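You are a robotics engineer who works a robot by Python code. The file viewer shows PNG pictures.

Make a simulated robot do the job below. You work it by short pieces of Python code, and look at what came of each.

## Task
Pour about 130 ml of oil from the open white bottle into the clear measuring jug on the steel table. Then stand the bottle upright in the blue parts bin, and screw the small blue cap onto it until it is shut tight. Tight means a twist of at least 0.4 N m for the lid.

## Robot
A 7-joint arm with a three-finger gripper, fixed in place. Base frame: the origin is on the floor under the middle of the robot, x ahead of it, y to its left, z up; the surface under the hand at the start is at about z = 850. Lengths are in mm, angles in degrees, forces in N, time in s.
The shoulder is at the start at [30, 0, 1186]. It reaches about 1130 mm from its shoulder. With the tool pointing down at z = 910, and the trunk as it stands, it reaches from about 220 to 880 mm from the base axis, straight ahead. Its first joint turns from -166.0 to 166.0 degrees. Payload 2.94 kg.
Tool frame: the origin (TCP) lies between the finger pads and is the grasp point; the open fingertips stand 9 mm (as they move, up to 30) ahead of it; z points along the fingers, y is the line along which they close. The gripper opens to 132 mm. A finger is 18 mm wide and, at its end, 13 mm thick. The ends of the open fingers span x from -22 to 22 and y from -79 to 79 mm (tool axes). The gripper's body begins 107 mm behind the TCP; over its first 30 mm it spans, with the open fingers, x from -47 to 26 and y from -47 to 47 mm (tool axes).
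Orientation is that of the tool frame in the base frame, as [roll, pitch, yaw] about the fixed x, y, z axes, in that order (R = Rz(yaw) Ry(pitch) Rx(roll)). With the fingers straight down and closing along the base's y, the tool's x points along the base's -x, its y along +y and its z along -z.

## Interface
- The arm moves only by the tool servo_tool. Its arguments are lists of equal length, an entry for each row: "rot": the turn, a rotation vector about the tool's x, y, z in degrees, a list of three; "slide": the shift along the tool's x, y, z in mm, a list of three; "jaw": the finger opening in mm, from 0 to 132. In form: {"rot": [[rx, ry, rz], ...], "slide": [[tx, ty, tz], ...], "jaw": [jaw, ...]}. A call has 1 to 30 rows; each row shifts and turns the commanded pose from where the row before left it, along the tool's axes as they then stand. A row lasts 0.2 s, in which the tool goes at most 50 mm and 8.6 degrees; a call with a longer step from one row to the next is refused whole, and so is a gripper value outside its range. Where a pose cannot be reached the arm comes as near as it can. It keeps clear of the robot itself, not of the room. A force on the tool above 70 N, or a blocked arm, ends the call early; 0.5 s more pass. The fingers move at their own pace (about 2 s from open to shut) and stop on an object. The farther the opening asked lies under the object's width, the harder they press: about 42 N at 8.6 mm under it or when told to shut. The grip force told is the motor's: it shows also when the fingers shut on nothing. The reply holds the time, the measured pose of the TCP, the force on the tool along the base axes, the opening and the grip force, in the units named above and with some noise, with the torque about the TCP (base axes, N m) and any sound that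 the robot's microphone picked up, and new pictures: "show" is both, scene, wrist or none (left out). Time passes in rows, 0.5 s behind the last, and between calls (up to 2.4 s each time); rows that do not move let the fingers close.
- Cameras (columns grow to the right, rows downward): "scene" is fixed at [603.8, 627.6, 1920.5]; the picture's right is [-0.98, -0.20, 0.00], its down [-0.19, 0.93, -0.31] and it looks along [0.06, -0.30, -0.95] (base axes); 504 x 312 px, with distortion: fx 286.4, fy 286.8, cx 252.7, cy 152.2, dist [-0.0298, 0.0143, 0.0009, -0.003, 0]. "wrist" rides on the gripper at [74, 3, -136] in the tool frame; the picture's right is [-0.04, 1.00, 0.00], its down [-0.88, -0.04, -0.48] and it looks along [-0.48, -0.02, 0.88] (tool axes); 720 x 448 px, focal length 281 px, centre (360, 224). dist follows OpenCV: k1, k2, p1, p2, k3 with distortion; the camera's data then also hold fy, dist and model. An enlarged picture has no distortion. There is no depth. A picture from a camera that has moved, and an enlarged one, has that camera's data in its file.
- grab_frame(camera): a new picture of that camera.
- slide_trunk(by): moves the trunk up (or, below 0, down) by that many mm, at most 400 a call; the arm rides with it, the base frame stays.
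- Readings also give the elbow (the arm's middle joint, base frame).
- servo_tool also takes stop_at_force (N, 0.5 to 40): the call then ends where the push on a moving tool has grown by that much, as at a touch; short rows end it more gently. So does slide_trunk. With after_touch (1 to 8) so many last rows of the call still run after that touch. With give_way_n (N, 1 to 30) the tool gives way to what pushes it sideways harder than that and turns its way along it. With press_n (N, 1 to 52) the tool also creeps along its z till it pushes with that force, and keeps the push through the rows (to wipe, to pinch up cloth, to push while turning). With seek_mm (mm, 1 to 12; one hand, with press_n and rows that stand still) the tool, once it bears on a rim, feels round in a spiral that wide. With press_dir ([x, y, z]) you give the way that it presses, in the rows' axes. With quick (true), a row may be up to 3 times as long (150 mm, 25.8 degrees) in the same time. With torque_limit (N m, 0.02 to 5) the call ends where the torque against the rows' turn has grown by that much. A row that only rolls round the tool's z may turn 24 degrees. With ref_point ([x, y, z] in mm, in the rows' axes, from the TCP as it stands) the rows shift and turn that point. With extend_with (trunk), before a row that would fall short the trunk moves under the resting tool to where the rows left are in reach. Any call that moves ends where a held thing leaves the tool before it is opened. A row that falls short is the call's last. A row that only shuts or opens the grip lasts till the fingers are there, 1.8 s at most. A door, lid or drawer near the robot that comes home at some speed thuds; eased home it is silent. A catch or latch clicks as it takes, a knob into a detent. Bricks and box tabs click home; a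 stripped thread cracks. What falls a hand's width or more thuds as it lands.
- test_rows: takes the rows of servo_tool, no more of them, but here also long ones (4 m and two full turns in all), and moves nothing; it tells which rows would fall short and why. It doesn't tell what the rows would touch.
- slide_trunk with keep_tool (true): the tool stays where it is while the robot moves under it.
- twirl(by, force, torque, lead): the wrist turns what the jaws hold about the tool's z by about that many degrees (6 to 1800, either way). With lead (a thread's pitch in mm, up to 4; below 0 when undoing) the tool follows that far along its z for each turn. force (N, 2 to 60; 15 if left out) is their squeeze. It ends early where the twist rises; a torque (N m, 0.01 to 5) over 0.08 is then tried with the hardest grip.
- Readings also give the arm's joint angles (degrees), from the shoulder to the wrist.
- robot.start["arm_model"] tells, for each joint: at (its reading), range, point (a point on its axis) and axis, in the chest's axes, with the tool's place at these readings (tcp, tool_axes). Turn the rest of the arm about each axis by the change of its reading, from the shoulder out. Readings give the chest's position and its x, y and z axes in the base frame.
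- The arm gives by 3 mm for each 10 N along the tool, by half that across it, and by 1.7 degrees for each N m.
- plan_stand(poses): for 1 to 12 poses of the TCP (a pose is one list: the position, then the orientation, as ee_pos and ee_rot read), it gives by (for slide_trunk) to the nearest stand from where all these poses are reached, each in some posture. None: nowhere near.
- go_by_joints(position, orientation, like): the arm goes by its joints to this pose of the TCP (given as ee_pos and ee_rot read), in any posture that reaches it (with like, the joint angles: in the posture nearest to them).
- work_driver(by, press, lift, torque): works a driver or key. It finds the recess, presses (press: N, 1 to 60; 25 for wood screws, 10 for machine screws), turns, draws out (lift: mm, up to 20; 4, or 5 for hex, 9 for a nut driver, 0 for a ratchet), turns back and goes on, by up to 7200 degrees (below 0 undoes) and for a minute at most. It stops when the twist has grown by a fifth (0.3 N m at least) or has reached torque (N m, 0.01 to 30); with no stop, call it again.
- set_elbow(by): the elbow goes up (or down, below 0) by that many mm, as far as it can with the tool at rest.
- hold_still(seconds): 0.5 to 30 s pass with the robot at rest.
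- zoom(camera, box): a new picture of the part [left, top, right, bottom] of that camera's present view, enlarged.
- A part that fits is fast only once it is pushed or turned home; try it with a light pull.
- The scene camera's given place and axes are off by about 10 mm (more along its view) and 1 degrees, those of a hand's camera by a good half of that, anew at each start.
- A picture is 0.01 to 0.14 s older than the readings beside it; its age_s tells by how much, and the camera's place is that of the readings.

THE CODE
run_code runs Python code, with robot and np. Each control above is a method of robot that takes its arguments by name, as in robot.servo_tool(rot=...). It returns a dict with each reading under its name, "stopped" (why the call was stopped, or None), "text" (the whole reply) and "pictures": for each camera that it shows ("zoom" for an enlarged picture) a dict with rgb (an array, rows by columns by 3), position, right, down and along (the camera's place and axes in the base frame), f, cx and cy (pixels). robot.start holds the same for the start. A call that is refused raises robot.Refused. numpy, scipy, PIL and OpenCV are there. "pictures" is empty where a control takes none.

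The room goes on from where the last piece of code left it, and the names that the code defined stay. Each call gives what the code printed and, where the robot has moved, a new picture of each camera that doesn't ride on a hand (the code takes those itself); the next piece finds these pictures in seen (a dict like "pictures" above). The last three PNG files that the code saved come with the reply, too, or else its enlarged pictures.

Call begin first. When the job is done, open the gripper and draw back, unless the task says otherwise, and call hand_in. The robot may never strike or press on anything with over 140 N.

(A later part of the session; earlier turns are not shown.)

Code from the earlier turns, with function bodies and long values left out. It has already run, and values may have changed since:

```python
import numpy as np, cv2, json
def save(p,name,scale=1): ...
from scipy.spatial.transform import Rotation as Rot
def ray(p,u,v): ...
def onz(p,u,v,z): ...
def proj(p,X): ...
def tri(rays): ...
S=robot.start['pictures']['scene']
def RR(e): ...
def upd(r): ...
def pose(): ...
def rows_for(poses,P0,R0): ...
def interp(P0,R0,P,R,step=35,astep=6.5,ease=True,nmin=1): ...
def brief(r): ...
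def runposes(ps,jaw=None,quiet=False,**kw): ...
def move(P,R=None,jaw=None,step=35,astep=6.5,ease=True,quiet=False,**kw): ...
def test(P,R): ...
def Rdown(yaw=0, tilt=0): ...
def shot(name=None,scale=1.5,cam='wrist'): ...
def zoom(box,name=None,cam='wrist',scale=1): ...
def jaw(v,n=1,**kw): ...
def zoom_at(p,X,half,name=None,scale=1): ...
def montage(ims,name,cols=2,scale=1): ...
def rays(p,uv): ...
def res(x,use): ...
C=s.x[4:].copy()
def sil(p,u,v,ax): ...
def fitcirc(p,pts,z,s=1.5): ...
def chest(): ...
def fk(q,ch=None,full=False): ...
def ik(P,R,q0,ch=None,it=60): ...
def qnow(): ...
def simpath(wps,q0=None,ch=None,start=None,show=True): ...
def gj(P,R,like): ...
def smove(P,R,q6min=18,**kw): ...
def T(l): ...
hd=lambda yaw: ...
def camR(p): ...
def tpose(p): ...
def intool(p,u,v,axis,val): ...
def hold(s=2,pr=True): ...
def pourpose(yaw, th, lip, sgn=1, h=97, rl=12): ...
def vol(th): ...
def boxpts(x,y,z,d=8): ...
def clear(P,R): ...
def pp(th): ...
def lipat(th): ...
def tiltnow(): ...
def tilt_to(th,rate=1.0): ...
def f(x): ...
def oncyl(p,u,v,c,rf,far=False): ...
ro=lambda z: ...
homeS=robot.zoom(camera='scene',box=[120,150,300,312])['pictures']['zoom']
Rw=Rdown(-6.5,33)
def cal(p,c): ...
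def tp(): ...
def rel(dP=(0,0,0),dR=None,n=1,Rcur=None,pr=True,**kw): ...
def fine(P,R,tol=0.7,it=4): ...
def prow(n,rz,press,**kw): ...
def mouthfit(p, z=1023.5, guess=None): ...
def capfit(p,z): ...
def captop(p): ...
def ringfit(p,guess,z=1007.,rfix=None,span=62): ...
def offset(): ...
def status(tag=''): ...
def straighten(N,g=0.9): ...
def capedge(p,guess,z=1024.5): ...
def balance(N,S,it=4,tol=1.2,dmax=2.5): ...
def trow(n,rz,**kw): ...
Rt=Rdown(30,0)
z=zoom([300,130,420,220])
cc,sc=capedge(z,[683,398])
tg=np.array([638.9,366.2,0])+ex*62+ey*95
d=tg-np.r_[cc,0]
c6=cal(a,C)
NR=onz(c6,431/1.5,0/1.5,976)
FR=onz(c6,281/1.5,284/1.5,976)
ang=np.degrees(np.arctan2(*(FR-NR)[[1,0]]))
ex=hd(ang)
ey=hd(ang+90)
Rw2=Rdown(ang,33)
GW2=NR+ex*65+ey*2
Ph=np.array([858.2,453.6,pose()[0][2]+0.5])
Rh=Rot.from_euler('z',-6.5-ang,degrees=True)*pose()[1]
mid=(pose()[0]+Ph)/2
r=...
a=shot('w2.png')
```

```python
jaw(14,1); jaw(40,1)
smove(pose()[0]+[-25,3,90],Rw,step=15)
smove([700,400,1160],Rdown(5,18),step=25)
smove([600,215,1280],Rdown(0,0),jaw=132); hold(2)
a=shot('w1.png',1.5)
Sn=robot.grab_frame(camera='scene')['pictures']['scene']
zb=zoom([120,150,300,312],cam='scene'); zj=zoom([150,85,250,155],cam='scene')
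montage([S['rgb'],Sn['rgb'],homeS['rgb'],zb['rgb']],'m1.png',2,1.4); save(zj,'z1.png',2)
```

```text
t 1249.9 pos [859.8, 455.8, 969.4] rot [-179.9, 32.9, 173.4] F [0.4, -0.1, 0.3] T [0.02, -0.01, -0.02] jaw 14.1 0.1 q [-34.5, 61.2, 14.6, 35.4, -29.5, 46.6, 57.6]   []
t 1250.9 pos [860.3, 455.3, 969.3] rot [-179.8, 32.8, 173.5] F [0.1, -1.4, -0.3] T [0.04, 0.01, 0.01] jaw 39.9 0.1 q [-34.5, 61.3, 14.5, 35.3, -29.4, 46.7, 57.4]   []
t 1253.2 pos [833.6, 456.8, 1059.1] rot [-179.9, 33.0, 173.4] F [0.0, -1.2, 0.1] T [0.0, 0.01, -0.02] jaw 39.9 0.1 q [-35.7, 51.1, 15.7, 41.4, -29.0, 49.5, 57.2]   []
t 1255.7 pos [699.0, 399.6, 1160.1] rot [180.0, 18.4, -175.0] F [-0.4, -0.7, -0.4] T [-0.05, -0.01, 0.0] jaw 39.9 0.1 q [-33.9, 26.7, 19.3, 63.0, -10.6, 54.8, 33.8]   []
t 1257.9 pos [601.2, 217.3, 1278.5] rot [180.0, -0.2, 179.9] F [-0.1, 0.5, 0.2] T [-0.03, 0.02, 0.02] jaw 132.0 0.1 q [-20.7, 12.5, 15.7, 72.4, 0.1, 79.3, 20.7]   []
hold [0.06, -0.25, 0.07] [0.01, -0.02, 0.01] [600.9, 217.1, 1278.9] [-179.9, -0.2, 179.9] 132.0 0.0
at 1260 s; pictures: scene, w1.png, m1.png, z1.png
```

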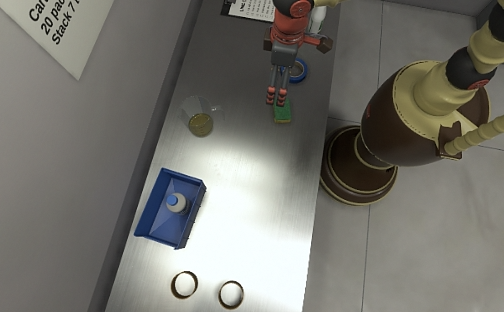

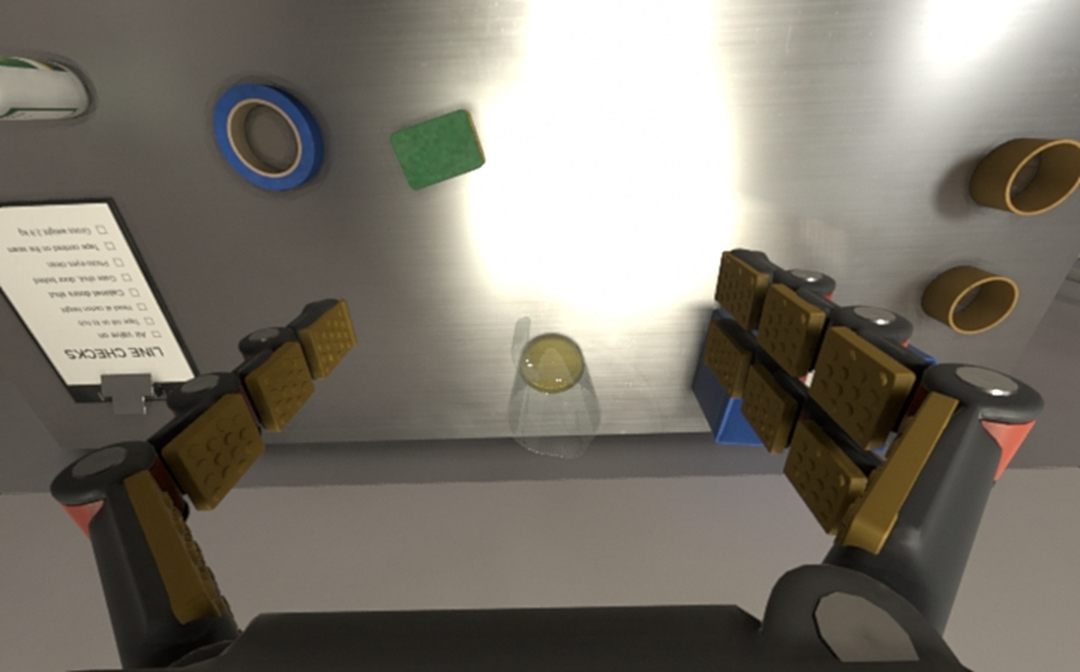

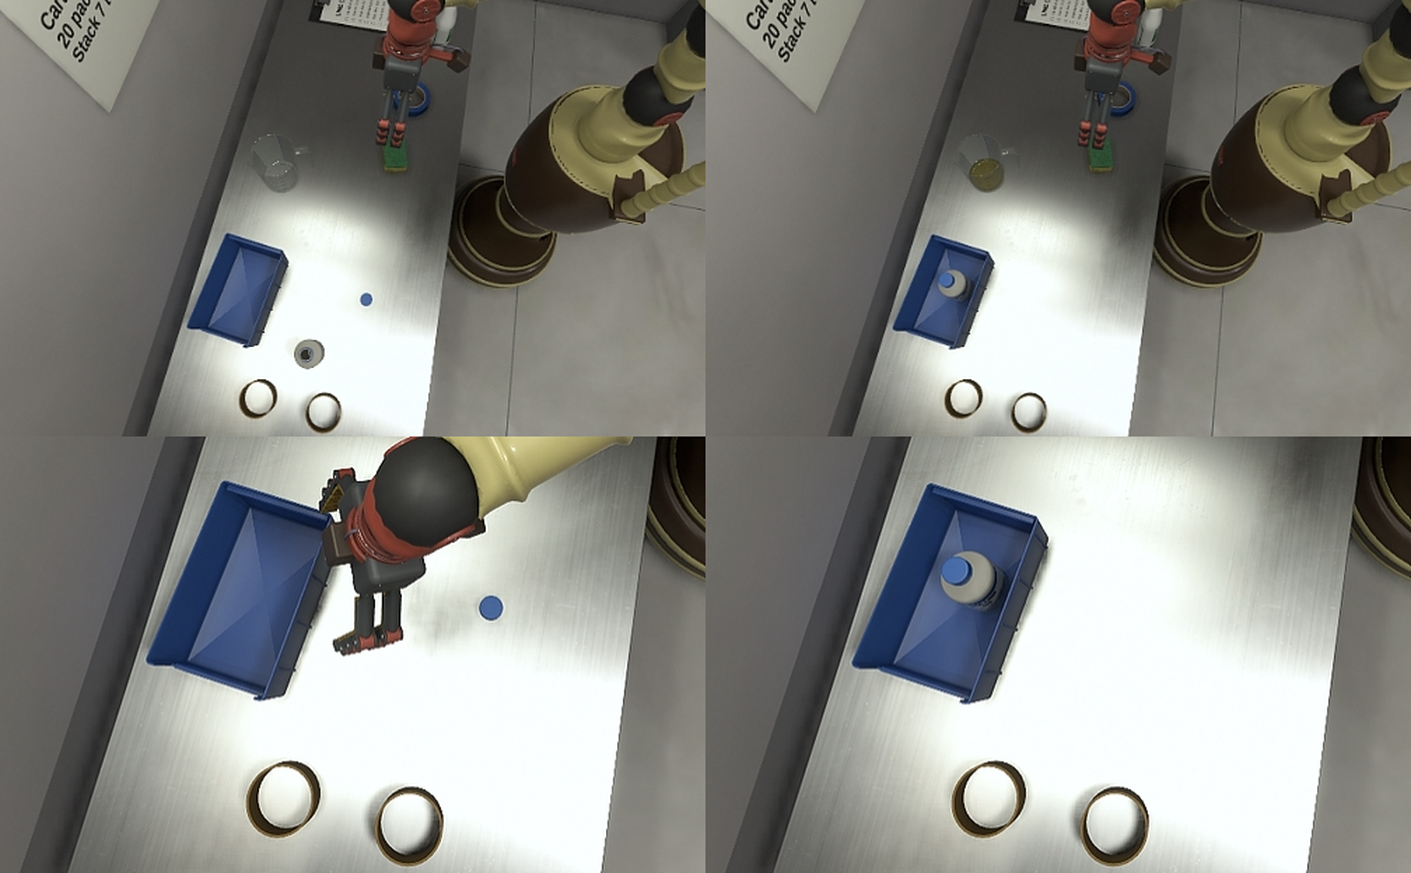

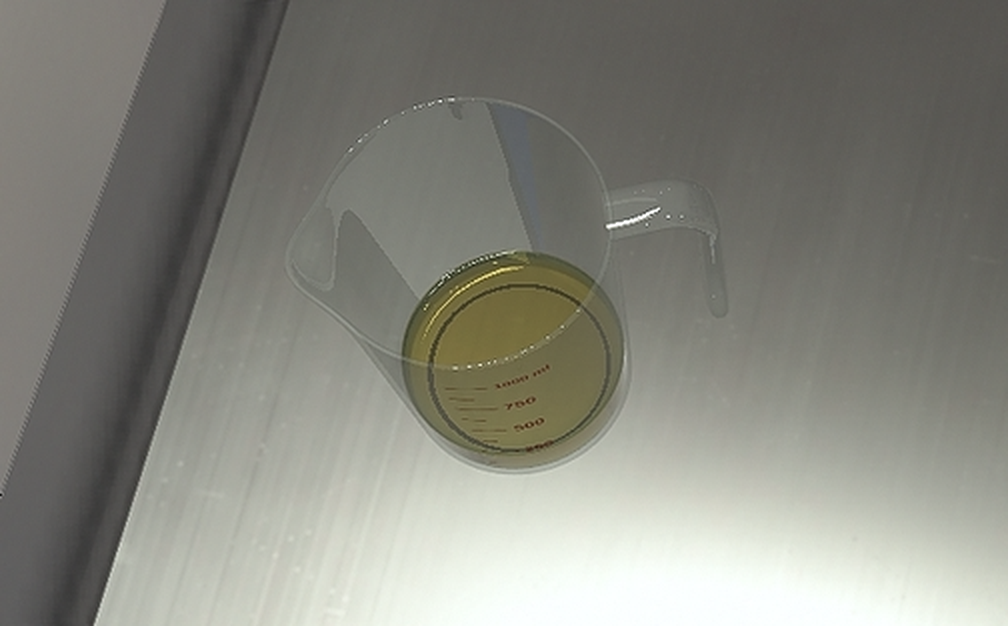

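Request:
hand_in()

```text
Handed in.
```

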